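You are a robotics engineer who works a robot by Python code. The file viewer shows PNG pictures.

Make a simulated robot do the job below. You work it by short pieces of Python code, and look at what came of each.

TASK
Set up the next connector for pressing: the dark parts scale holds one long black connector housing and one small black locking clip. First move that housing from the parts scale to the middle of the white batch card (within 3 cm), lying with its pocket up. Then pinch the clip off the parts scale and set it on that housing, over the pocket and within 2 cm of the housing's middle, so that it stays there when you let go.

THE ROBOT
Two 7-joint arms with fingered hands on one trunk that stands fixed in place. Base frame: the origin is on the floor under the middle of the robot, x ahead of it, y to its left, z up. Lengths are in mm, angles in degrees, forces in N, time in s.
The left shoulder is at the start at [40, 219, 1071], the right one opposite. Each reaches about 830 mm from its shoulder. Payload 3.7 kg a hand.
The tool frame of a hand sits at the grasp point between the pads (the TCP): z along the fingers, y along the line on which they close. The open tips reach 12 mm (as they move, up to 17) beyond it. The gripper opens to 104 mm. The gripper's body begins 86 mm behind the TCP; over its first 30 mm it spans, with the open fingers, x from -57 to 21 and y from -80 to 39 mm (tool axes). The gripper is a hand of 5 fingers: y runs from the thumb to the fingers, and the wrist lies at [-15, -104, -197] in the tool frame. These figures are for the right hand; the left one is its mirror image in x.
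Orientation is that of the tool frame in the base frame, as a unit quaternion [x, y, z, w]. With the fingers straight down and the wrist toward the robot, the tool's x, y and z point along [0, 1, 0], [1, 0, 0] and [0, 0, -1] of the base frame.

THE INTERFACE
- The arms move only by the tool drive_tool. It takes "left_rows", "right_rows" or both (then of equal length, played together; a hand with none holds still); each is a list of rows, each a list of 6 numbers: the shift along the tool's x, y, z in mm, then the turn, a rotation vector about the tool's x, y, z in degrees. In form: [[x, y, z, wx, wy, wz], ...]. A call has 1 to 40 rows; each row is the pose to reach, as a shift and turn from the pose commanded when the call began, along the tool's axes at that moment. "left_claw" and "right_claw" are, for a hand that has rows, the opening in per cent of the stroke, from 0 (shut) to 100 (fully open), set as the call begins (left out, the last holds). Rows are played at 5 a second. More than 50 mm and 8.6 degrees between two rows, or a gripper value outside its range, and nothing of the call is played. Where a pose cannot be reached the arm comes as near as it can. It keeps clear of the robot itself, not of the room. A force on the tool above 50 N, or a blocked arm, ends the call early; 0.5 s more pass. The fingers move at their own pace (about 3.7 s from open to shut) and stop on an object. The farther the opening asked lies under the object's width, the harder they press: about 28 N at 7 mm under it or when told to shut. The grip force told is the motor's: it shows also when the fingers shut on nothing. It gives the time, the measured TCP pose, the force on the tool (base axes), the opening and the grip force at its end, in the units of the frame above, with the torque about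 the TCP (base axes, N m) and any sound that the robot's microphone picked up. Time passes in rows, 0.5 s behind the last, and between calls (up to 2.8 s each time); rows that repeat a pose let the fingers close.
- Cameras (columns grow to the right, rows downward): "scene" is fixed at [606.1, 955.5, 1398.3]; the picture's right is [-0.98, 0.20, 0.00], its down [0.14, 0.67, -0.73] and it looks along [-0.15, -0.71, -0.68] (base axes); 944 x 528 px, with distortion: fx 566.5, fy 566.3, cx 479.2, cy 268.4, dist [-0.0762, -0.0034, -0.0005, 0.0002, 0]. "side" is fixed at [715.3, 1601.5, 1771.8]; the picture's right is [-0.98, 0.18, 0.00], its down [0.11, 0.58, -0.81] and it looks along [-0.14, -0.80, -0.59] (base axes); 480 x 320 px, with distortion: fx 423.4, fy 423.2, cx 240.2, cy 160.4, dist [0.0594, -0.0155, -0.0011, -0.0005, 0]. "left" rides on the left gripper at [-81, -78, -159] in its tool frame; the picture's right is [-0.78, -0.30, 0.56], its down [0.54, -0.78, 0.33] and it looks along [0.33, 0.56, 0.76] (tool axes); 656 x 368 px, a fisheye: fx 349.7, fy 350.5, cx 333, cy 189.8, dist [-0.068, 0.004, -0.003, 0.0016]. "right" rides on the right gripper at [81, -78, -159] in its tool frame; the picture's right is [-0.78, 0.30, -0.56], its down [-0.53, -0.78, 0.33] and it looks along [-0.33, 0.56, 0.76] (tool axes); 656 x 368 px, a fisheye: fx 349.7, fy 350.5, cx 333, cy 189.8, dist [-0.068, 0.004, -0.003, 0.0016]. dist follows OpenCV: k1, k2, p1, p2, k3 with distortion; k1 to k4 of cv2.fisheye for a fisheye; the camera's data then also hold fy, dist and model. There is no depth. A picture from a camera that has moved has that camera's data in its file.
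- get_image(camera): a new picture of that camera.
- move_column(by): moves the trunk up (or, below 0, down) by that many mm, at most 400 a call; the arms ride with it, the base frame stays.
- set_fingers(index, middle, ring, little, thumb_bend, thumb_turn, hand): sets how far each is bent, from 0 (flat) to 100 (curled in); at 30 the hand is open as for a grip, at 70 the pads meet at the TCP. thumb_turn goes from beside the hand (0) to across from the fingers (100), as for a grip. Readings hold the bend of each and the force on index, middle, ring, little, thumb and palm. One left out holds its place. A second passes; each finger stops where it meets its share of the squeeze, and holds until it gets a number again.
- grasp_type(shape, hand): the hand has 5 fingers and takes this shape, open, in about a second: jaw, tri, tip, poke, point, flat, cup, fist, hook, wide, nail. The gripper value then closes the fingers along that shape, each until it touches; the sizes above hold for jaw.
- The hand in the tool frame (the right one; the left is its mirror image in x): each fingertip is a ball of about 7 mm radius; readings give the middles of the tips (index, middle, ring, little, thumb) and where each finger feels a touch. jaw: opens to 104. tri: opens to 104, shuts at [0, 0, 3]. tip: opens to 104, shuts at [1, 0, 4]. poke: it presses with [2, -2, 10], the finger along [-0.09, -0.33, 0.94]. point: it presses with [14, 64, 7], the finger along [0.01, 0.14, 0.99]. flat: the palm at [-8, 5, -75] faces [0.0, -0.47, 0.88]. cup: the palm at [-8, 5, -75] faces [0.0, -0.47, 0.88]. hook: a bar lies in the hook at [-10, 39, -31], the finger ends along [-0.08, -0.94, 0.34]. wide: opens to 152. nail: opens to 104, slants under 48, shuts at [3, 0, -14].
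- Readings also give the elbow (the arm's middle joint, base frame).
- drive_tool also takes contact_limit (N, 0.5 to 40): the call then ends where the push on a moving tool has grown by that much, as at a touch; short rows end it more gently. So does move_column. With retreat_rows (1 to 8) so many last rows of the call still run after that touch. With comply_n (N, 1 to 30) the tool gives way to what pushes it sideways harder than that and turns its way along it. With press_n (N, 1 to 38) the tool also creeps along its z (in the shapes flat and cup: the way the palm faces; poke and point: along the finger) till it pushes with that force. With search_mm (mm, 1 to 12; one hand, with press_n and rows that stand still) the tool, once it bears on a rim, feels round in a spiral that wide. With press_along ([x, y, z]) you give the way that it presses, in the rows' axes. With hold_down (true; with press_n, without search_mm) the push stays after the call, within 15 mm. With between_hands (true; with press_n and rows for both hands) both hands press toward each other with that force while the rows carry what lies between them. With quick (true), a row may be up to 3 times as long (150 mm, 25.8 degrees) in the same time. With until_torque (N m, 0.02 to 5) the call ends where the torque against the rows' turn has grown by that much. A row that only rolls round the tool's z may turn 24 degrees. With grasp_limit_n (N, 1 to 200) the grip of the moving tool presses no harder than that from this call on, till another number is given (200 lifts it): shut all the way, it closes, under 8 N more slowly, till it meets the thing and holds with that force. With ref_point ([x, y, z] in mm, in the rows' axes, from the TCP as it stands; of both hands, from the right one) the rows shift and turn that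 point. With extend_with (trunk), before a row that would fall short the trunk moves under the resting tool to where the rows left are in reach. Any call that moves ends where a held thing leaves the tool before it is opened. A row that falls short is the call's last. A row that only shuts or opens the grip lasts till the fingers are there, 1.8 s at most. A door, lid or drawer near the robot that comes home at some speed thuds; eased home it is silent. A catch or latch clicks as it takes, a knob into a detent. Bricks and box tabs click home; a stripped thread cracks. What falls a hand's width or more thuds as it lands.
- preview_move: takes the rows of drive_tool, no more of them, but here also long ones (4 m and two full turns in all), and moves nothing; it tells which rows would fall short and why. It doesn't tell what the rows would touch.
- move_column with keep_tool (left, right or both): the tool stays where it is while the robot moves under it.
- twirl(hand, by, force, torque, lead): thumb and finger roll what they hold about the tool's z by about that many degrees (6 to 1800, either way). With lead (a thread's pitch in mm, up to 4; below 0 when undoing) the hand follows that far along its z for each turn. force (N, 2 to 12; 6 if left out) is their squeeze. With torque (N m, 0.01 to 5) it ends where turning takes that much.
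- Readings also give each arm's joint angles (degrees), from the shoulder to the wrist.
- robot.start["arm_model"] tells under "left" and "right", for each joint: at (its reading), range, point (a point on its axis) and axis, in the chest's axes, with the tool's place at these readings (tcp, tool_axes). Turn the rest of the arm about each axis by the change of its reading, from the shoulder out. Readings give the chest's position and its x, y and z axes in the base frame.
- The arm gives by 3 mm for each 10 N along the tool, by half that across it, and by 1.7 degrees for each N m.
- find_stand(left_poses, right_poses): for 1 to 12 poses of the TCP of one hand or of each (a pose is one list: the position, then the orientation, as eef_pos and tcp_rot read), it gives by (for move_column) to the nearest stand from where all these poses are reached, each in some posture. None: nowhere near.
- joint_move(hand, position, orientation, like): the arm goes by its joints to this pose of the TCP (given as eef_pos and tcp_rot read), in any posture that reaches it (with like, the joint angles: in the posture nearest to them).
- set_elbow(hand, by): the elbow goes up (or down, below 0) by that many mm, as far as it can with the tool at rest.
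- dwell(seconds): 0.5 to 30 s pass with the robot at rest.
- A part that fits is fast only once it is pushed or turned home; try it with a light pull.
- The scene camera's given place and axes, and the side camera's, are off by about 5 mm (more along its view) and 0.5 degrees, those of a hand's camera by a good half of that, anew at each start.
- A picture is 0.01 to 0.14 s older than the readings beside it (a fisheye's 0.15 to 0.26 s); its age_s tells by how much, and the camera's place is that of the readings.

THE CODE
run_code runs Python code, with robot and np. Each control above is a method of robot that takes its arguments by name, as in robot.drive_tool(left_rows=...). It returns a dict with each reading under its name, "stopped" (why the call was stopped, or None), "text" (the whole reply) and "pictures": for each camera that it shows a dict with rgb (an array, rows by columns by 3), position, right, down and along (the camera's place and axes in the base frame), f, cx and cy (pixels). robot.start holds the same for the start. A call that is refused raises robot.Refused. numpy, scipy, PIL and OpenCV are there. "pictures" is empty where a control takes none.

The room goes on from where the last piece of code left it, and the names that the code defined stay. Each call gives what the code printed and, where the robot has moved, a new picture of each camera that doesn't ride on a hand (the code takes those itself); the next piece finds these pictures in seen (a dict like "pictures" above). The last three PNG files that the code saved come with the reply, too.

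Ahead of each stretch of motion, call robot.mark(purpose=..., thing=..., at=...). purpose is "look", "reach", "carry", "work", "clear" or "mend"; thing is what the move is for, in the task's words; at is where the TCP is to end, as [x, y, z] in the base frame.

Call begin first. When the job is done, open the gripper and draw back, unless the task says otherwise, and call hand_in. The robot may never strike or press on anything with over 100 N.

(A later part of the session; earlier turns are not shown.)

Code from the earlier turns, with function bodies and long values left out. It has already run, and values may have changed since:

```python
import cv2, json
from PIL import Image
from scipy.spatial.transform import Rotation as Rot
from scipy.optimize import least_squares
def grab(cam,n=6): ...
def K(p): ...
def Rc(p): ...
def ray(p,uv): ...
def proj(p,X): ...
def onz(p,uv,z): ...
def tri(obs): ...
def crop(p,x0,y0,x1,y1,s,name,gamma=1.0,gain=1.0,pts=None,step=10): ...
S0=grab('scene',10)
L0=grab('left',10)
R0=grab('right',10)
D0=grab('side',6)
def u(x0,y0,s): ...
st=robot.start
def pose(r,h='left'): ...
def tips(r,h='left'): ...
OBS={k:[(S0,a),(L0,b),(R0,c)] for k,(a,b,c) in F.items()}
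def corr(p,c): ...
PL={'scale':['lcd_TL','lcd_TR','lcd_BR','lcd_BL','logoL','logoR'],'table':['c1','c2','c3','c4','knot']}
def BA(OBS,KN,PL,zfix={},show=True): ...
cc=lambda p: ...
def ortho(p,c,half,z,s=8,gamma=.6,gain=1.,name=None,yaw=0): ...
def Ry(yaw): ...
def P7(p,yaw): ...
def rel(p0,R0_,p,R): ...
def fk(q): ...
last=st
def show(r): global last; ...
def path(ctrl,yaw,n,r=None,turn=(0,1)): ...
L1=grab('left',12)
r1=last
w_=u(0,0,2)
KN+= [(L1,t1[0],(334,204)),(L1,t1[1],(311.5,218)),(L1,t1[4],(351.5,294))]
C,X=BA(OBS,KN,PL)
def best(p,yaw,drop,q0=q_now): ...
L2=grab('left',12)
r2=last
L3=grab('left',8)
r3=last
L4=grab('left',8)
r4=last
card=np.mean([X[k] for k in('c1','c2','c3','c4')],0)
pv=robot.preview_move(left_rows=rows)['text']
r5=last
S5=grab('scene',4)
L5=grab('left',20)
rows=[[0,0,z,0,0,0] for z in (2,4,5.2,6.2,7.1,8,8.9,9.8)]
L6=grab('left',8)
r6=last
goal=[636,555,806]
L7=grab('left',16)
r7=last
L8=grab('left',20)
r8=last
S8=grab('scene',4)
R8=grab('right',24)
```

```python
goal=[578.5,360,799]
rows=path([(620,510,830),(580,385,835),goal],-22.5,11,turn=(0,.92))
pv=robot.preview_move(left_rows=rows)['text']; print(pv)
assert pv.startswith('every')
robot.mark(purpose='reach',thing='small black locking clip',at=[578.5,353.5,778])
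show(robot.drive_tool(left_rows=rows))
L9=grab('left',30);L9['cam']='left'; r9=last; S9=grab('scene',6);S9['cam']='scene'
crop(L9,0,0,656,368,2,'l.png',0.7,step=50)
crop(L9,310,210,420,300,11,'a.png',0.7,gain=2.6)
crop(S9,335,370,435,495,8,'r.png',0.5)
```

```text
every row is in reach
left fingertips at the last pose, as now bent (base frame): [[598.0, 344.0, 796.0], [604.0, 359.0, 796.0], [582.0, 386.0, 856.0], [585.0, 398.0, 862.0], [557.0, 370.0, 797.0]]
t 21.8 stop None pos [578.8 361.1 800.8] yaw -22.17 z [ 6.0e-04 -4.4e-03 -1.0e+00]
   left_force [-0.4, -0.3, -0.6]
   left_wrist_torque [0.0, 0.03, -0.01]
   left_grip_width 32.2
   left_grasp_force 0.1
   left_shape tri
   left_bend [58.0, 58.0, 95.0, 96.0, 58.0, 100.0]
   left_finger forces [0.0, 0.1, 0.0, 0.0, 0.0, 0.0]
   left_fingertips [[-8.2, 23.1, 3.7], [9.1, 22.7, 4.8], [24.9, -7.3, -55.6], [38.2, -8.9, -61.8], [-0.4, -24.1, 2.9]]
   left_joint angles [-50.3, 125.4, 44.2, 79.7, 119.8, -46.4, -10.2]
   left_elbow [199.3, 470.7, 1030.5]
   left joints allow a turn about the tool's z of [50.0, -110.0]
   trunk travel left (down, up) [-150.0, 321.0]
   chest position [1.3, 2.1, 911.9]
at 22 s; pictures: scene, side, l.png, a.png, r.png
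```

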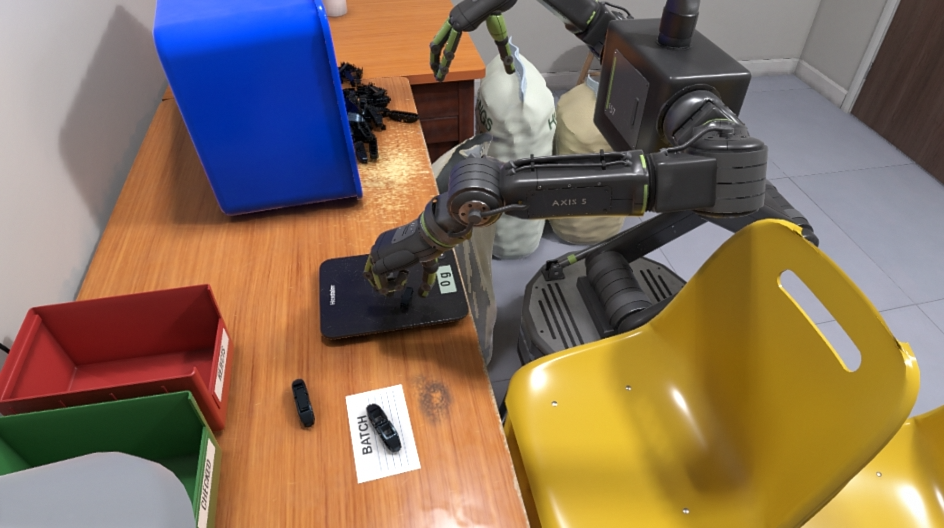

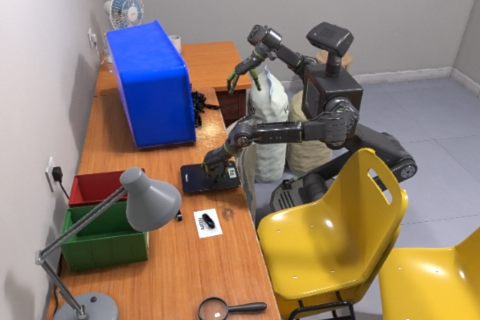

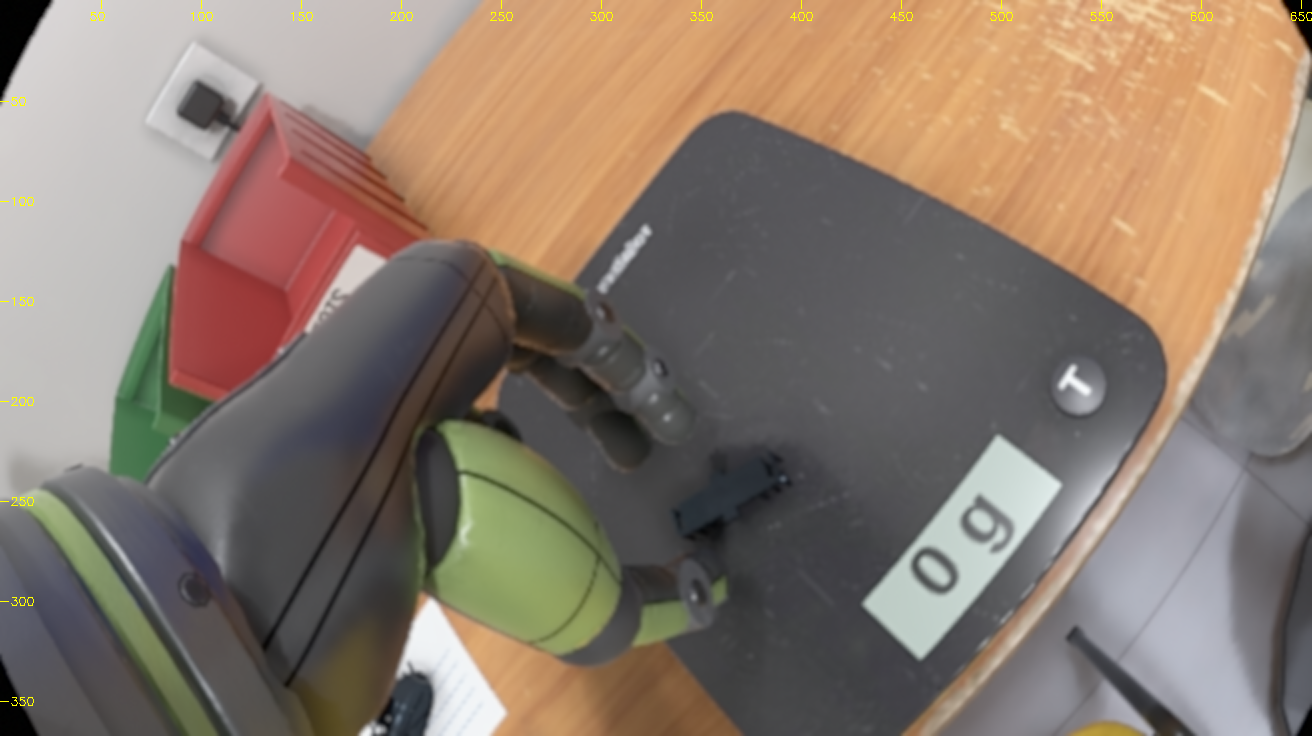

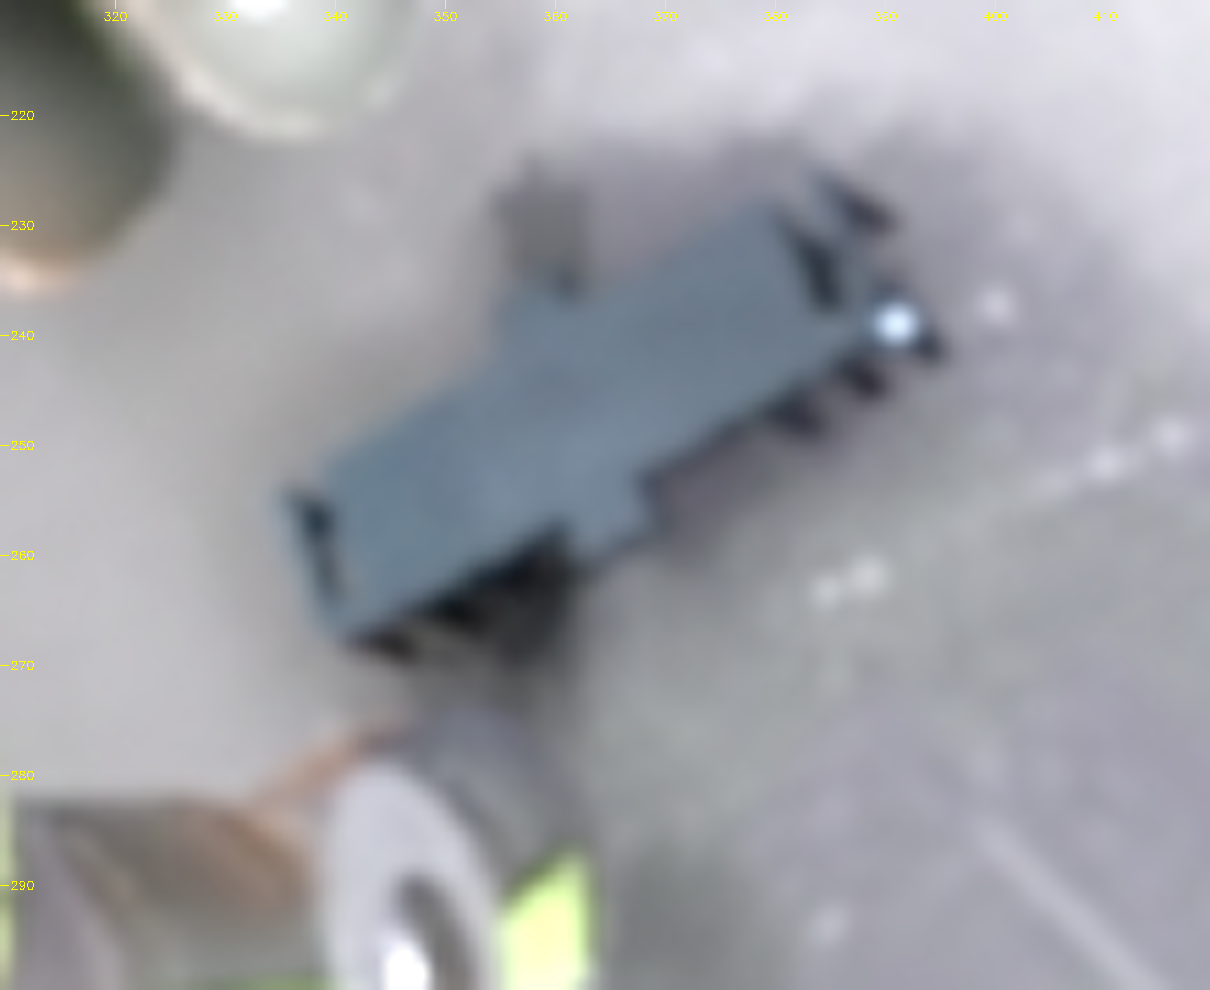

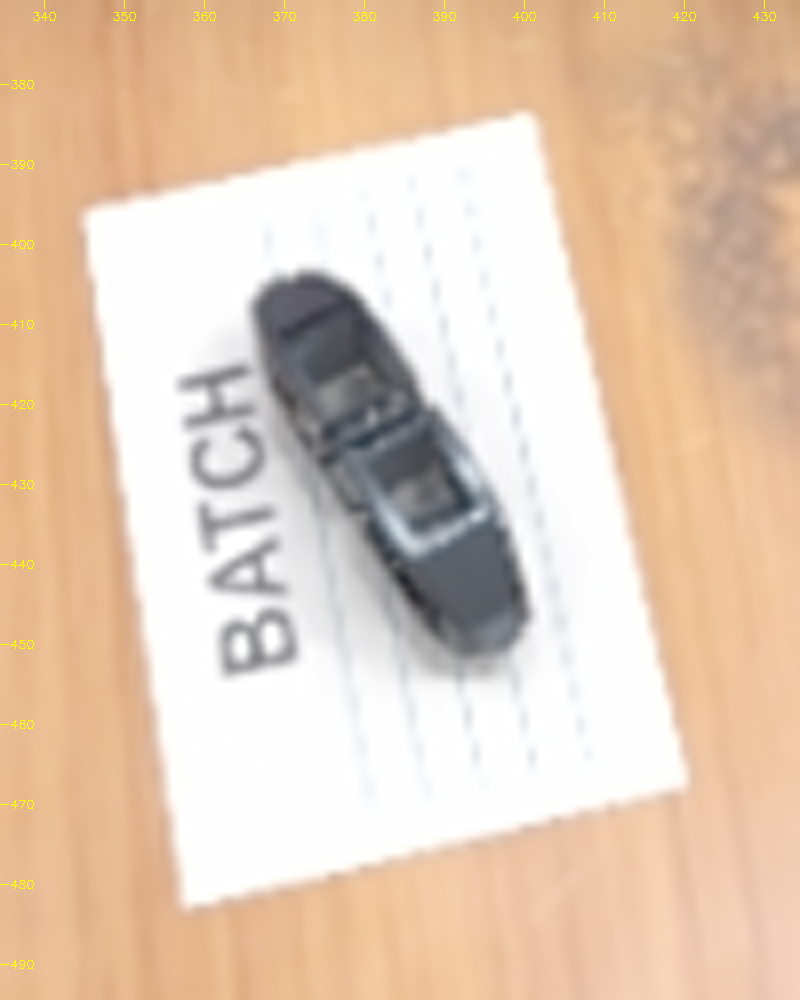

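```python
def corner(p,uv,win=4):
    g=p['avg'].mean(2).astype(np.float32); c=np.array([[uv]],np.float32)
    return cv2.cornerSubPix(g,c,(win,win),(-1,-1),(3,40,.01))[0,0].astype(float)
from scipy.ndimage import map_coordinates
def edgepts(p,a,b,n=12,h=4,t0=.12,t1=.88):
    g=p['avg'][...,2]; a=np.array(a,float);b=np.array(b,float); d=(b-a)/np.linalg.norm(b-a); nn=np.array([-d[1],d[0]]); out=[]
    s=np.linspace(-h,h,8*h+1)
    for t in np.linspace(t0,t1,n):
        c=a+t*(b-a); q=c+s[:,None]*nn; v=map_coordinates(g,[q[:,1],q[:,0]],order=3)
        gr=np.abs(np.gradient(v)); gr=np.clip(gr-.3*gr.max(),0,None); out.append(c+nn*(gr@s)/gr.sum())
    return np.array(out)
def plane(p,pts): return np.linalg.svd(ray(p,pts))[2][-1]
def isect(p,n1,n2):
    d=np.cross(n1,n2); d*=np.sign(d@p['along']); return proj(p,p['position']+d*300/np.linalg.norm(d))[0]
def quad(p,cs,h=3):
    ns=[plane(p,edgepts(p,cs[i],cs[(i+1)%4],h=h,t0=.2,t1=.8)) for i in range(4)]
    return [isect(p,ns[i-1],ns[i]) for i in range(4)]
names=['lcd_TL','lcd_TR','lcd_BR','lcd_BL']
for p in (S0,L0,R0,D0,L9,L1,L7,L8,S9):  # make axes orthonormal
    U,_,Vt=np.linalg.svd(Rc(p)); p['right'],p['down'],p['along']=U@Vt
qL=quad(L9,[w_(861,603),w_(998,433),w_(1063,484),w_(921,661)]); print(np.round(qL,1))
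for k,q in zip(names,qL): OBS[k].append((L9,q))
OBS['logoR'].append((L9,w_(651,227))); OBS['T'].append((L9,w_(1076,382)))
c9=u(310,210,11)
OBS['clip'].append((L9,c9(578,428)))
C,X=BA(OBS,KN,PL,show=True)
Image.fromarray(np.hstack([ortho(p,(575,335),55,766.6,s=6,gamma=1,gain=3.5,yaw=-22.5) for p in (S0,L9)])).save('a.png')
Image.fromarray(np.vstack([np.hstack([ortho(p,(578.5,353.5),30,z,s=10,gamma=.7,gain=2.5,yaw=-22.5)[130:470] for p in (S0,L9,R8)]) for z in (773,775,777)])).save('l.png')
```

```text
[[430.4 301.5]
 [498.4 216.7]
 [530.5 241.5]
 [460.  329.9]]
cost 63.364788849990944 124
scene [ 7.36 -1.51  0.23 -0.56  0.45 -0.46]
side [-0.21  2.36 -6.78 -0.14  0.09 -0.19]
left [ 1.08  2.04  1.58 -0.29  0.33 -0.17]
right [ 2.14  0.13  6.63 -0.22  0.04  0.09]
lcd_TL [526.9 352.  764.3] [0.7 0.6 1.1]
lcd_TR [526.7 290.1 764.3] [0.7 0.6 1.1]
lcd_BR [501.8 290.  764.3] [0.7 0.6 1.1]
lcd_BL [501.4 352.1 764.3] [0.7 0.6 1.1]
logoL [691.7 344.2 764.3] [1.6 1.5 1.2]
logoR [692.3 299.9 764.4] [1.2 0.8 1.1]
clip [579.2 355.6 773.7] [1.3 0.8 2. ]
rib [615.9 274.  779.8] [1.4 0.9 2. ]
pockA [620.9 285.3 780.3] [1.7 1.3 2.2]
pockB [612.2 262.1 778.2] [1.7 1.3 2.2]
c1 [604.5 492.9 745.6] [1.1 1.1 1.5]
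c2 [594.9 622.  745.6] [1.2 1.2 1.5]
c3 [672.9 627.5 745.6] [1.5 1.4 1.5]
c4 [682.2 498.5 745.6] [1.4 1.3 1.5]
knot [561.9 524.2 745.6] [1.6 1.6 1.5]
T [515.2 265.3 767.5] [0.7 0.5 1.1]
pk1 [611.3 251.  782.4] [1.5 0.6 2.5]
pk2 [601.  255.3 782.3] [1.3 0.6 2.3]
pk3 [629.1 293.2 783.1] [0.9 0.6 1.2]
at 22 s; pictures: a.png, l.png
```

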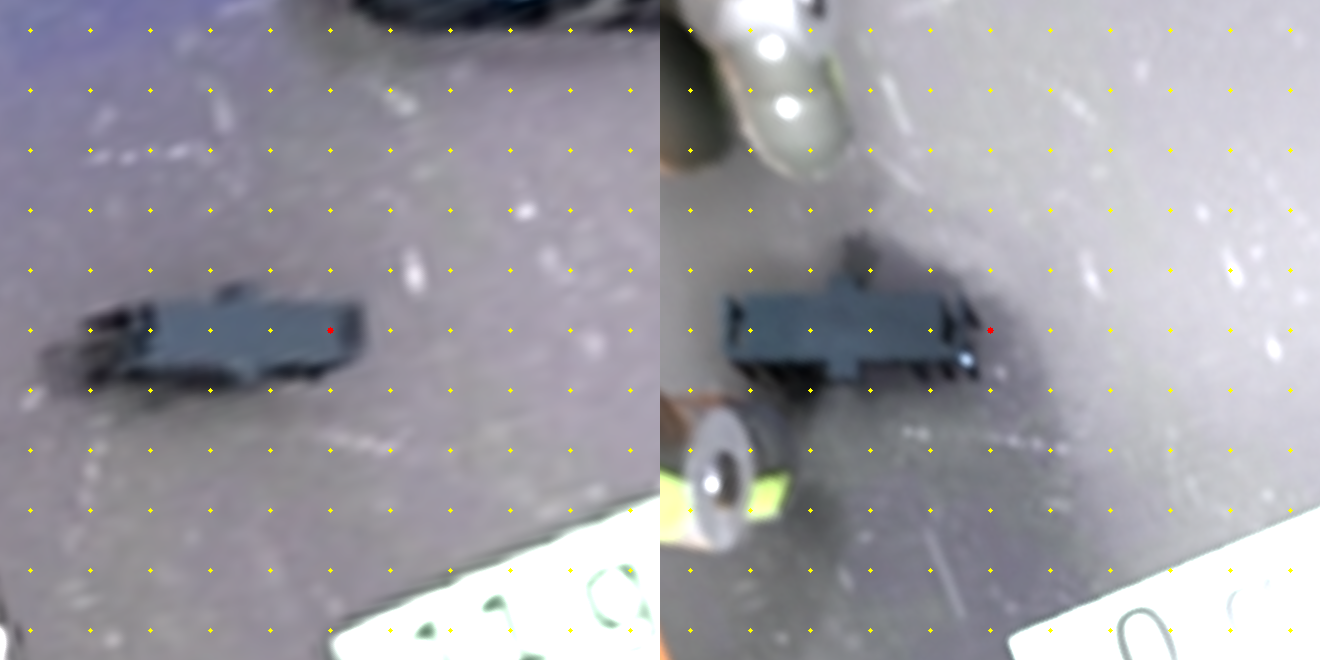

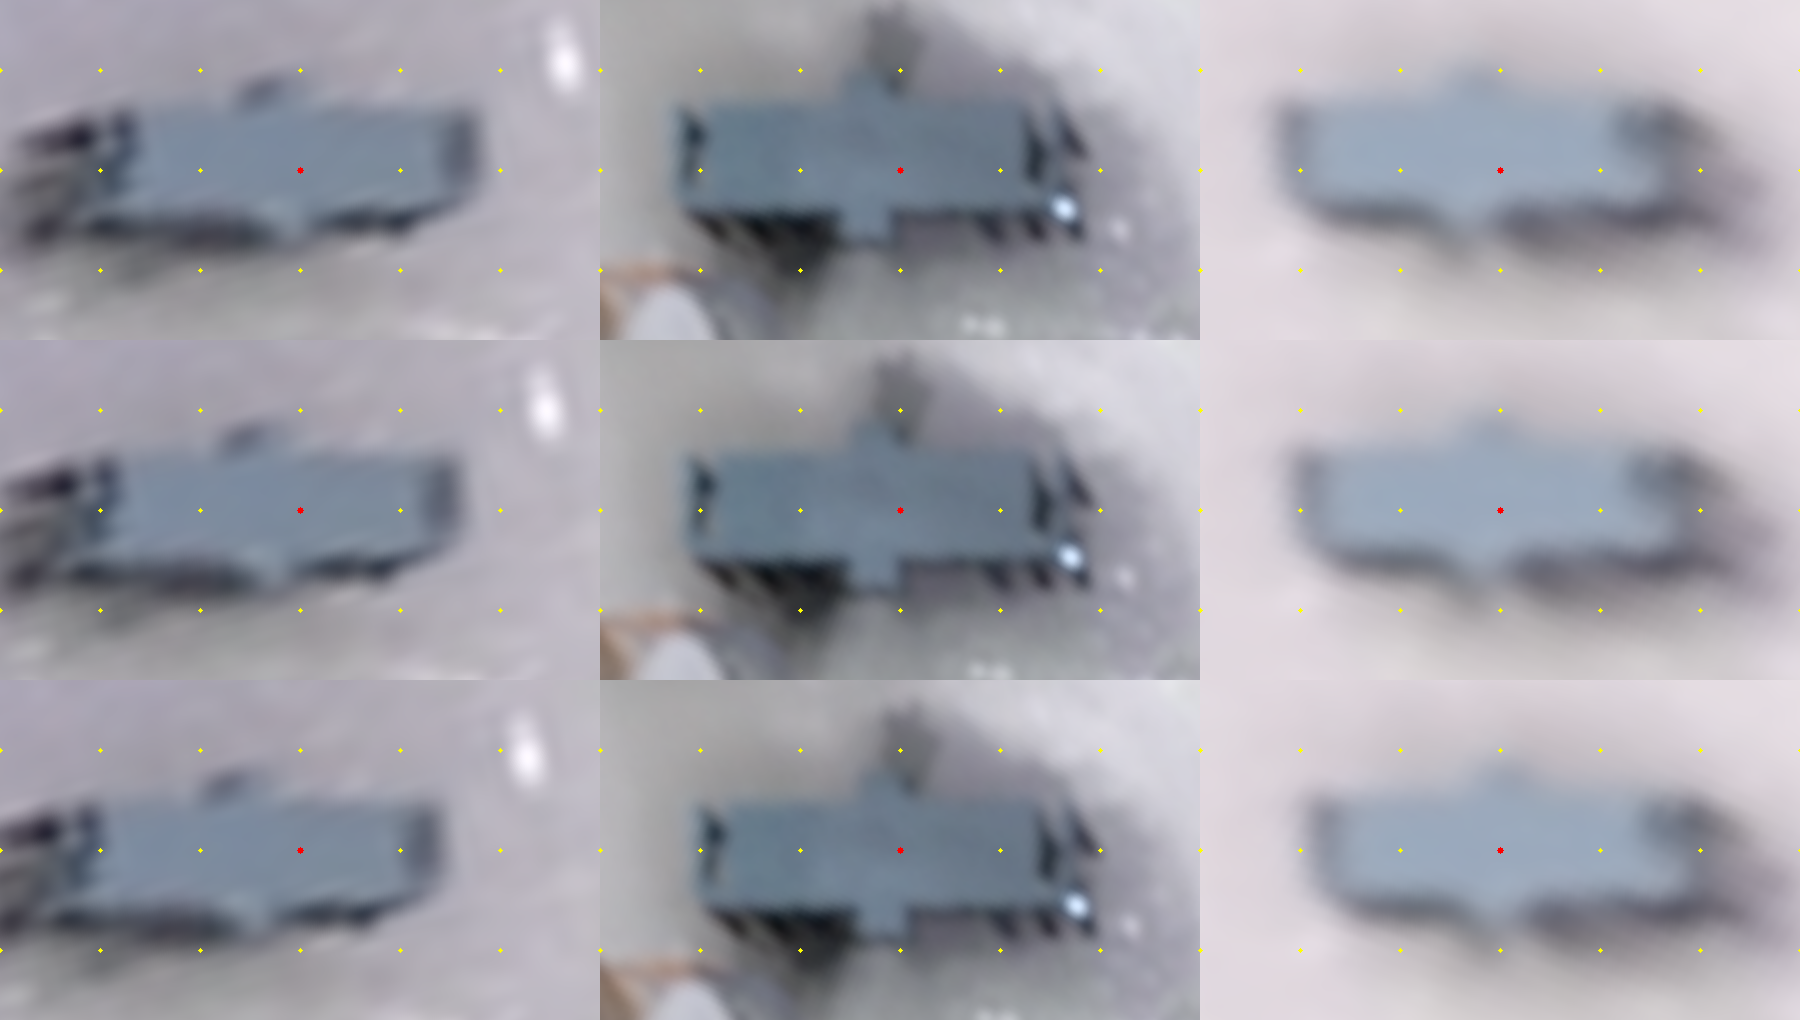

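```python
LP={'L0':(L0,st),'L1':(L1,r1),'L2':(L2,r2),'L3':(L3,r3),'L4':(L4,r4),'L5':(L5,r5),'L6':(L6,r6),'L7':(L7,r7),'L8':(L8,r8),'L9':(L9,r9)}
ms=[];mr=[]
for k,(p,r) in LP.items():
    t,R=pose(r); ms.append(R.T@(p['position']-t)); mr.append(R.T@Rc(p).T); p['id']=k
print(np.round(ms,1)); m_t=np.mean(ms,0); m_R=Rot.from_matrix(np.array(mr)).mean().as_matrix(); print(m_t,np.std(ms,0))
S0['id']='S';S9['id']='S';R0['id']='R';D0['id']='D'
def rect(q,c,half,z,s):
    n=int(2*half*s); g=(np.arange(n)+.5)/s-half; U,V=np.meshgrid(g,g)
    uv=proj(q,np.c_[c[0]+U.ravel(),c[1]+V.ravel(),np.full(n*n,z)]).reshape(n,n,2).astype(np.float32)
    H,W=q['avg'].shape[:2]
    ok=(uv[...,0].min()>3)&(uv[...,0].max()<W-4)&(uv[...,1].min()>3)&(uv[...,1].max()<H-4)
    return cv2.remap(q['avg'].mean(2).astype(np.float32),uv[...,0],uv[...,1],cv2.INTER_CUBIC),ok,uv
hand=np.zeros((368,656),np.uint8)
cv2.fillPoly(hand,[np.array([(0,235),(70,225),(200,112),(245,112),(330,145),(355,200),(345,232),(320,245),(310,262),(365,265),(392,345),(392,368),(0,368)])],1)
def match(qa,qb,c,z,half=14,s=2,srch=5,thr=.75):
    a,ok,uv=rect(qa,c,half,z,s); b,ok2,uv2=rect(qb,c,half+srch,z,s)
    if not(ok and ok2): return None
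    for q,w in((qa,uv),(qb,uv2)):
        if q['cam']=='left' and hand[w[...,1].astype(int),w[...,0].astype(int)].any(): return None
    hp=lambda x: cv2.GaussianBlur(x,(0,0),1.5)-cv2.GaussianBlur(x,(0,0),8)
    m=cv2.matchTemplate(hp(b),hp(a),cv2.TM_CCOEFF_NORMED); j,i=np.unravel_index(m.argmax(),m.shape)
    if m.max()<thr or min(i,j)<2 or max(i,j)>len(m)-3: return None
    g=np.array([m[j,i+1]-m[j,i-1],m[j+1,i]-m[j-1,i]])/2
    hxy=(m[j+1,i+1]+m[j-1,i-1]-m[j+1,i-1]-m[j-1,i+1])/4
    Hh=np.array([[m[j,i+1]+m[j,i-1]-2*m[j,i],hxy],[hxy,m[j+1,i]+m[j-1,i]-2*m[j,i]]])
    if np.linalg.eigvalsh(-Hh).min()<.012: return None
    d=(np.array([i,j])-np.linalg.solve(Hh,g))/s-srch
    return proj(qb,[c[0]+d[0],c[1]+d[1],z])[0]
AUTO={}; zt=X['c1'][2]; zs=X['lcd_TL'][2]
Q={k:cc(p) for k,(p,r) in LP.items()}
for x in range(500,900,22):
    for y in range(100,700,22):
        on_scale=500<x<700 and 255<y<390
        if not on_scale and 450<x<770 and 205<y<460: continue
        if x>770 and y>290: continue
        if np.hypot(x-614,y-274)<55 or np.hypot(x-579,y-355)<42 or np.hypot(x-637,y-558)<62 or np.hypot(x-740,y-502)<62: continue
        z=zs if on_scale else zt; bestl=[]
        for ref in ('L9','L1','L8'):
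            l=[]
            for k in LP:
                if k!=ref:
                    uv=match(Q[ref],Q[k],(x,y),z)
                    if uv is not None: l.append((LP[k][0],uv))
            if len(l)+1>len(bestl) and l: bestl=l+[(LP[ref][0],proj(Q[ref],[x,y,z])[0])]
        if bestl: AUTO[('s' if on_scale else 't',x,y)]=bestl
print(len(AUTO)); 
from collections import Counter
print(Counter(tuple(sorted(p['id'] for p,_ in l)) for l in AUTO.values()))
```

```text
[[ -79.7  -77.2 -158.3]
 [ -81.4  -78.9 -158.4]
 [ -80.4  -78.4 -157.9]
 [ -81.3  -79.  -158.8]
 [ -81.2  -79.  -158.9]
 [ -80.2  -77.6 -157.8]
 [ -80.   -80.1 -158.1]
 [ -79.8  -79.  -157.6]
 [ -81.3  -78.2 -160.3]
 [ -81.2  -79.3 -159.2]]
[ -80.66702225  -78.68846569 -158.52228982] [0.66797909 0.79608037 0.77497048]
49
Counter({('L0', 'L1', 'L2', 'L3', 'L4', 'L9'): 25, ('L0', 'L1', 'L2', 'L3', 'L4'): 10, ('L1', 'L2', 'L3', 'L4', 'L9'): 4, ('L5', 'L6', 'L7', 'L8'): 4, ('L1', 'L2', 'L3', 'L4'): 3, ('L0', 'L9'): 1, ('L4', 'L9'): 1, ('L1', 'L4'): 1})
at 22 s; pictures: none, as the robot has not moved
```

```python
def cardcorners(p,q=None):
    q=q or cc(p); c1,c2,c3,c4=[X[k] for k in('c1','c2','c3','c4')]
    def ed(A,B,t0,t1):
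        out=[]
        for t in np.linspace(t0,t1,14):
            a,b=proj(q,[A+(t-.02)*(B-A),A+(t+.02)*(B-A)])
            e=edgepts(p,a,b,n=1,h=9,t0=.5,t1=.5)[0]; sh=e-(a+b)/2
            out.append(edgepts(p,a+sh,b+sh,n=1,h=4,t0=.5,t1=.5)[0])
        return plane(p,out)
    n1=ed(c1,c4,.1,.9); n2=ed(c4,c3,.05,.5); n3=ed(c1,c2,.05,.45)
    return isect(p,n1,n3),isect(p,n1,n2)
O2={k:list(v) for k,v in OBS.items() if k not in('pockA','pockB','rib')}
qs=quad(S0,[OBS[k][0][1] for k in('c1','c2','c3','c4')])
for k,q in zip(('c1','c2','c3','c4'),qs): O2[k][0]=(S0,q)
for j,p in enumerate((S0,L0,R0)):
    qs=quad(p,[OBS[k][j][1] for k in names],h=2)
    for k,q in zip(names,qs): O2[k][j]=(p,q)
for p in (L5,L6,L7,L8):
    a,b=cardcorners(p); O2['c1'].append((p,a)); O2['c4'].append((p,b)); print(a.round(1),b.round(1))
O2['c1'].append((L9,w_(508,713)))
a7=u(270,160,5); a8=u(280,170,6); s9=u(335,370,8)
O2['h1']=[(L7,a7(456,302)),(L8,a8(655,399)),(S9,s9(275,333))]
O2['h2']=[(L7,a7(490,418)),(L8,a8(690,498)),(S9,s9(348,302))]
O2['h3']=[(L8,a8(300,578)),(S9,s9(415,541))]
O2['pk1'].append((L3,a7(449,297))); O2['pk2'].append((L3,a7(488,398)))
O2['Htop']=[(L5,a7(593,217)),(L6,a7(577,196)),(L7,a7(574,196)),(L8,a8(765,276)),(S9,s9(178,378))]
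TIPO=[((-6.4,58.4,2.8),(315.5,166)),((10.9,58.9,3.8),(296,180)),((27.9,60.2,0),(274,189.7)),((0,-59.6,2.1),(371,350)),
((-8.3,27.1,3.7),(334,204.3)),((8.5,27.,4.2),(311.7,218.3)),((0,-28.3,2.6),(351.5,294)),
((-8.3,23.1,3.7),(335.3,209)),((8.4,22.9,4.5),(313,222.3)),((-.2,-24.1,2.9),(349.7,287.5))]
from scipy.sparse import lil_matrix
def camof(p,t,R,mt,mR):
    q=dict(p); q['position']=t+R@mt; q['right'],q['down'],q['along']=(R@mR).T; return q
rv=lambda v: Rot.from_rotvec(np.radians(v)).as_matrix()
def BA2(O2,AUTO,LP):
    ALL={**O2,**AUTO}; keys=list(ALL); ids=list(LP)
    X0=np.array([tri([(cc(p),uv) for p,uv in ALL[k]])[0] if k in O2 else [k[1],k[2],zs if k[0]=='s' else zt] for k in keys])
    by={}
    for i,k in enumerate(keys):
        w=.35 if (k in AUTO or k in names or k in('c1','c2','c3','c4')) else 1.
        for p,uv in ALL[k]: by.setdefault(p['id'],[]).append((i,*uv,w*(1.5 if p['id'] in('D','L0','R') else 1)))
    by={k:np.array(v) for k,v in by.items()}
    iS=[i for i,k in enumerate(keys) if k in PL['scale'] or (k in AUTO and k[0]=='s')]
    iT=[i for i,k in enumerate(keys) if k in PL['table']+['Htop'] or (k in AUTO and k[0]=='t')]
    n0=26+6*len(ids)
    def unpack(x):
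        Qs={'S':corr(S0,x[0:6]),'D':corr(D0,x[6:12]),'R':corr(R0,x[12:18])}
        mt=m_t+x[18:21]; mR=rv(x[21:24])@m_R; T={}
        for j,k in enumerate(ids):
            t,R=pose(LP[k][1]); d=x[26+6*j:32+6*j]; T[k]=(t+d[:3],rv(d[3:])@R); Qs[k]=camof(LP[k][0],*T[k],mt,mR)
        return Qs,mt,mR,T,x[n0:].reshape(-1,3)
    def res(x):
        Qs,mt,mR,T,Xs=unpack(x)
        r=[x[:12]/np.tile([5,5,8,.5,.5,.5],2),x[12:24]/np.tile([3,3,4,.35,.35,.35],2)]
        for j,k in enumerate(ids):
            r.append(x[26+6*j:32+6*j]/[.8,.8,.8,.2,.2,.2]); p=LP[k][0]; t,R=T[k]
            r.append((t+R@m_t-p['position'])/1.); r.append(Rot.from_matrix(R@m_R@Rc(p)).as_rotvec(degrees=True)/.2)
        for k,v in by.items():
            e=((proj(Qs[k],Xs[v[:,0].astype(int)])-v[:,1:3])/v[:,3:4]).ravel(); r.append(e/(1+(e/2.5)**2)**.25)
        q=camof(L0,np.zeros(3),np.eye(3),mt,mR)
        r.append((proj(q,[a for a,b in TIPO])-[b for a,b in TIPO]).ravel()/1.2)
        r+= [(Xs[iS,2]-x[24])/.2,(Xs[iT,2]-x[25])/.3]
        return np.concatenate(r)
    s=least_squares(res,np.r_[np.zeros(24),zs,zt,np.zeros(6*len(ids)),X0.ravel()],max_nfev=15)
    Qs,mt,mR,T,Xs=unpack(s.x); sd=np.sqrt(np.diag(np.linalg.inv(s.jac.T@s.jac)))
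    print('cost',2*s.cost,len(s.fun)-len(s.x),'mount',s.x[18:24].round(2),sd[18:24].round(2),'z',s.x[24:26].round(1),sd[24:26].round(2))
    for j,k in enumerate(ids): print(k,s.x[26+6*j:32+6*j].round(2))
    XX=dict(zip(keys,Xs))
    for k in O2: print(k,XX[k].round(1))
    return Qs,mt,mR,T,XX
Qs,mt,mR,T,XX=BA2(O2,AUTO,LP)
t,R=T['L9']; print('clip in tool',R.T@(XX['clip']-t))
QT=camof(L0,np.zeros(3),np.eye(3),mt,mR); print((proj(QT,[a for a,b in TIPO])-[b for a,b in TIPO]).round(1))
```

```text
[456.9 310.3] [446.2 171.9]
[455.8 309.3] [444.6 166.8]
[455.7 309.2] [444.5 166.1]
[467.2 308.5] [458.5 188.9]
cost 116.85981094520788 606 mount [-0.06 -1.7   2.5   0.13 -0.21 -0.14] [0.55 0.62 0.8  0.14 0.13 0.11] z [767.  748.8] [1.15 1.01]
L0 [ 0.55  0.28 -0.14 -0.13  0.01  0.05]
L1 [ 0.3   0.04 -1.59  0.06 -0.04 -0.05]
L2 [-0.12 -0.45  0.77 -0.14 -0.04 -0.05]
L3 [-0.44 -0.21  1.06 -0.02  0.03  0.03]
L4 [-0.71 -0.02 -0.23  0.05  0.04  0.07]
L5 [ 1.27 -0.35  0.79 -0.1  -0.09 -0.05]
L6 [-0.64 -1.    0.15 -0.04 -0.04 -0.04]
L7 [-0.74  0.32 -0.55  0.06 -0.01 -0.04]
L8 [ 0.12  1.58 -0.28  0.17  0.13  0.07]
L9 [-0.11  0.14  0.08  0.09  0.01  0.09]
lcd_TL [526.3 350.5 767.1]
lcd_TR [526.3 289.7 767. ]
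lcd_BR [501.9 289.7 767. ]
lcd_BL [501.4 350.6 767. ]
logoL [691.2 343.  767. ]
logoR [690.4 299.1 767. ]
clip [578.5 354.3 776.1]
c1 [604.4 492.3 748.9]
c2 [595.5 620.6 748.8]
c3 [672.5 626.1 748.8]
c4 [681.6 497.7 748.8]
knot [562.  523.3 748.8]
T [515.2 265.  769.8]
pk1 [608.7 250.  786.7]
pk2 [599.3 255.2 784.1]
pk3 [627.5 292.3 785.4]
h1 [650.4 539.7 766.6]
h2 [638.6 535.6 765.5]
h3 [631.7 582.2 768. ]
Htop [667.8 534.6 748.9]
clip in tool [-6.40256155  2.35588355 24.77035392]
[[ 0.3 -0.8]
 [ 0.5 -0.2]
 [-0.   0.4]
 [-1.1 -1. ]
 [-0.6 -0.9]
 [ 0.6 -0.2]
 [-0.4  1.1]
 [ 0.1 -0.1]
 [ 1.5  1.5]
 [-0.5  0.4]]
at 22 s; pictures: none, as the robot has not moved
```

```python
def fake(t,R): return {'left_eef_pos':t,'left_tcp_rot':Rot.from_matrix(R).as_quat()}
goal=[578.3,354.7,779.0]
robot.mark(purpose='reach',thing='small black locking clip',at=goal)
rows=path([(578.3,354.7,793),goal],-22.7,6,r=fake(*T['L9']))
show(robot.drive_tool(left_rows=rows,contact_limit=3))
L10=grab('left',16);L10['cam']='left';L10['id']='L10'; r10=last
def orthoT(p,z,half=32,s=12,gamma=.7,gain=2.5,c=(0,0),pts=None,name=None):
    n=int(2*half*s); g=(np.arange(n)+.5)/s-half; U,V=np.meshgrid(g,g)
    uv=proj(QT,np.c_[c[0]-U.ravel(),c[1]-V.ravel(),np.full(n*n,z)]).reshape(n,n,2).astype(np.float32)
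    b=cv2.remap(p['avg'].astype(np.float32),uv[...,0],uv[...,1],cv2.INTER_CUBIC)
    b=(np.clip(gain*(np.clip(b,0,255)/255)**gamma,0,1)*255).astype(np.uint8).copy()
    for t in range(-int(half//5)*5,int(half)+1,5):
        for t2 in range(-int(half//5)*5,int(half)+1,5):
            cv2.circle(b,(int((t+half)*s),int((t2+half)*s)),(1 if (t%10 or t2%10) else 2) if (t or t2) else 3,(255,255,0) if (t or t2) else (255,0,0),-1)
    if name: Image.fromarray(b).save(name)
    return b
def locate(p,r,pts,uvs,w=.4):
    t0,R0_=pose(r); pts=np.array(pts); uvs=np.array(uvs)
    def res(x):
        t=t0+x[:3]; R=rv(x[3:])@R0_
        e=((proj(camof(p,t,R,mt,mR),pts)-uvs)/w).ravel()
        return np.r_[x/[.9,.9,.9,.2,.2,.2],(t+R@m_t-p['position'])/1.1,Rot.from_matrix(R@m_R@Rc(p)).as_rotvec(degrees=True)/.2,e/(1+(e/2.5)**2)**.25]
    s=least_squares(res,np.zeros(6)); print('loc',s.x.round(2),'cost',round(2*s.cost,1),len(pts))
    return t0+s.x[:3],rv(s.x[3:])@R0_
def loc_scale(p,r):
    q=camof(p,*pose(r),mt,mR); pts=[XX[k] for k in names]; uvs=quad(p,quad(p,proj(q,pts),h=7))
    for k in AUTO:
        if any(a is L9 for a,_ in AUTO[k]):
            uv=match(Qs['L9'],q,XX[k][:2],XX[k][2])
            if uv is not None: pts.append(XX[k]);uvs.append(uv)
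    return locate(p,r,pts,uvs)
T['L10']=loc_scale(L10,r10); t,R=T['L10']; ct=R.T@(XX['clip']-t); print(t,'clip in tool',ct)
orthoT(L10,ct[2],name='a.png'); crop(L10,0,0,656,368,2,'l.png',0.7,step=50)
```

```text
t 23.8 stop stopped in row 6 (left hand): the force on the tool changed by as much as was asked; the commanded pose now lies on the row's line, as far along as the tool got pos [577.9 352.5 779.8] yaw -22.59 z [ 6.0e-04 -4.4e-03 -1.0e+00]
   left_force [0.2, -0.2, 2.1]
   left_wrist_torque [0.01, 0.05, 0.02]
   left_grip_width 32.2
   left_grasp_force 0.0
   left_shape tri
   left_bend [58.0, 58.0, 95.0, 96.0, 57.0, 100.0]
   left_finger forces [0.5, 0.0, 0.0, 0.0, 1.2, 0.0]
   left_fingertips [[-8.2, 23.1, 3.7], [9.1, 22.7, 4.8], [24.9, -7.3, -55.6], [38.2, -8.9, -61.8], [-0.4, -24.1, 2.9]]
   left_touch [[-13.0, 24.2, 12.0], None, None, None, [-4.1, -27.1, 12.9]]
   left_joint angles [-52.3, 125.6, 43.6, 81.2, 119.0, -43.3, -9.5]
   left_elbow [204.8, 468.1, 1021.9]
   left joints allow a turn about the tool's z of [50.0, -110.0]
   trunk travel left (down, up) [-150.0, 321.0]
   chest position [1.1, 2.0, 911.9]
   stopped in row 6 (left hand) the force on the tool changed by as much as was asked; the commanded pose now lies on the row's line, as far along as the tool got
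loc [ 0.83  1.03  0.04  0.06  0.04 -0.02] cost 5.5 22
[578.73427078 353.52700536 779.84394251] clip in tool [ 0.66949381 -0.56290065  3.70988083]
at 24 s; pictures: scene, side, a.png, l.png
```

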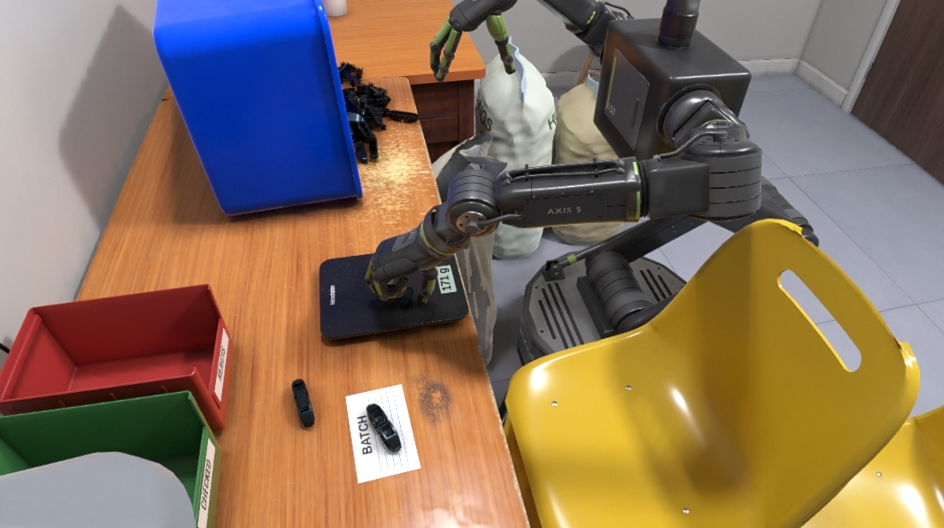

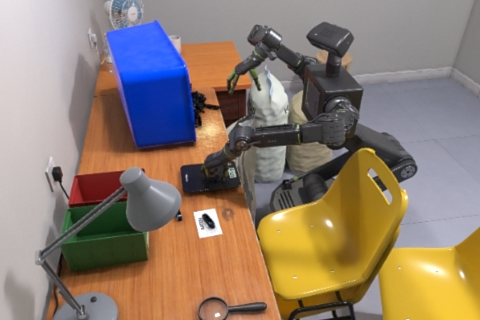

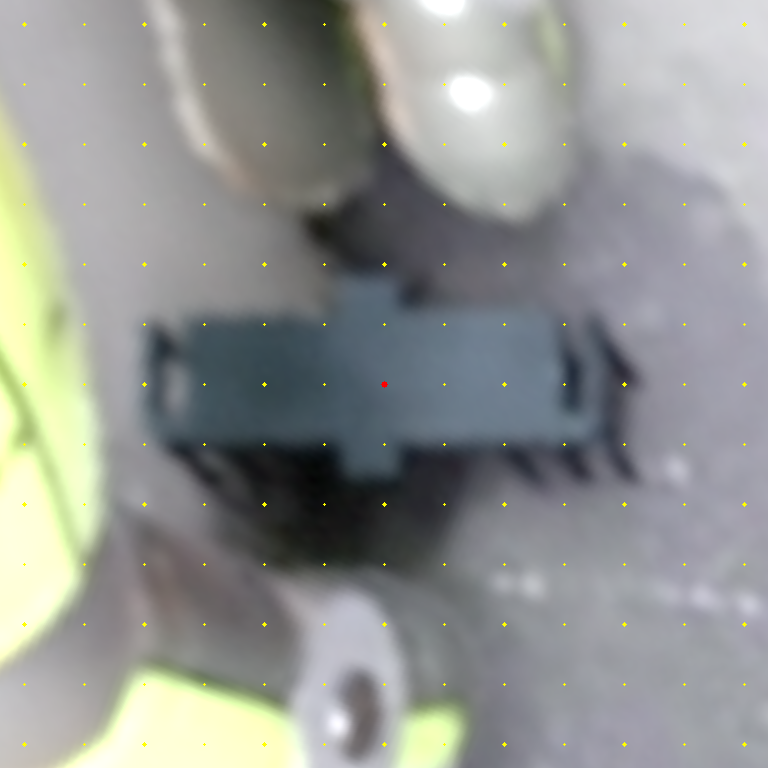

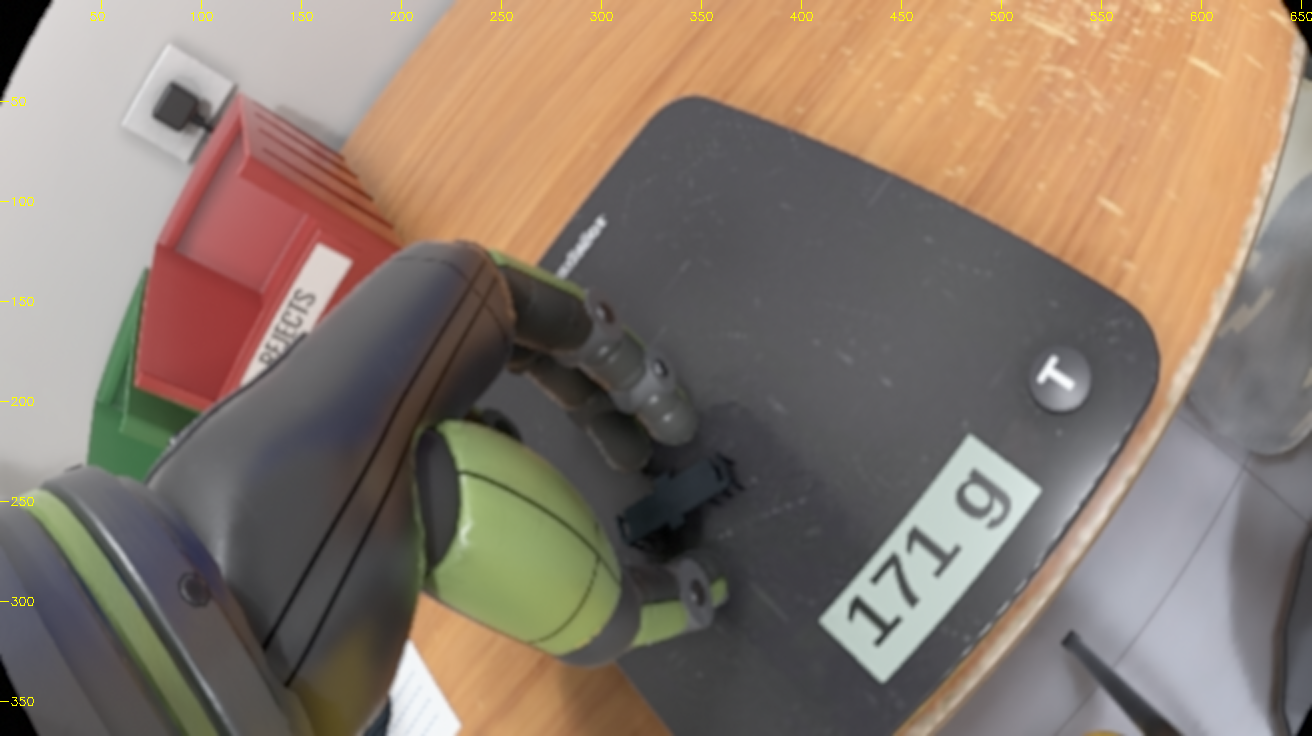

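```python
show(robot.drive_tool(left_rows=[[0.9,0,-0.5,0,0,0]]*8,left_claw=0,grasp_limit_n=5))
L11=grab('left',16);L11['cam']='left';L11['id']='L11'; r11=last
T['L11']=loc_scale(L11,r11); t,R=T['L11']; ct=R.T@(XX['clip']-t); print(t,'clip in tool',ct)
orthoT(L11,ct[2],name='a.png'); crop(L11,200,120,600,368,3,'l.png',0.6,step=50)
```

```text
t 25.8 stop None pos [579.3 355.2 781.1] yaw -23.0 z [ 0.  0. -1.]
   left_force [0.0, 0.8, 2.8]
   left_mean force [0.11, 0.2, 1.67]
   left_wrist_torque [0.0, -0.01, -0.01]
   left_grip_width 7.2
   left_grasp_force 4.8
   left_shape tri
   left_bend [67.0, 67.0, 99.0, 100.0, 66.0, 100.0]
   left_finger forces [5.6, 1.9, 0.0, 0.0, 6.2, 0.0]
   left_fingertips [[-8.8, 8.1, 5.6], [8.6, 12.6, 2.8], [25.2, -7.2, -61.0], [35.8, -8.4, -65.7], [1.0, -15.4, 3.1]]
   left_touch [[-8.6, 4.4, 7.5], [9.3, 6.1, 2.9], None, None, [0.1, -9.1, 3.0]]
   left_joint angles [-52.4, 125.7, 43.8, 80.8, 119.3, -43.7, -10.1]
   left_elbow [204.8, 468.1, 1021.9]
   left joints allow a turn about the tool's z of [50.0, -110.0]
   trunk travel left (down, up) [-150.0, 321.0]
   chest position [1.0, 2.1, 911.9]
loc [-0.23 -0.76 -0.59 -0.04  0.02  0.13] cost 6.4 21
[579.06672222 354.44150602 780.50664804] clip in tool [-0.3133785  -0.51212085  4.37564817]
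at 26 s; pictures: scene, side, a.png, l.png
```

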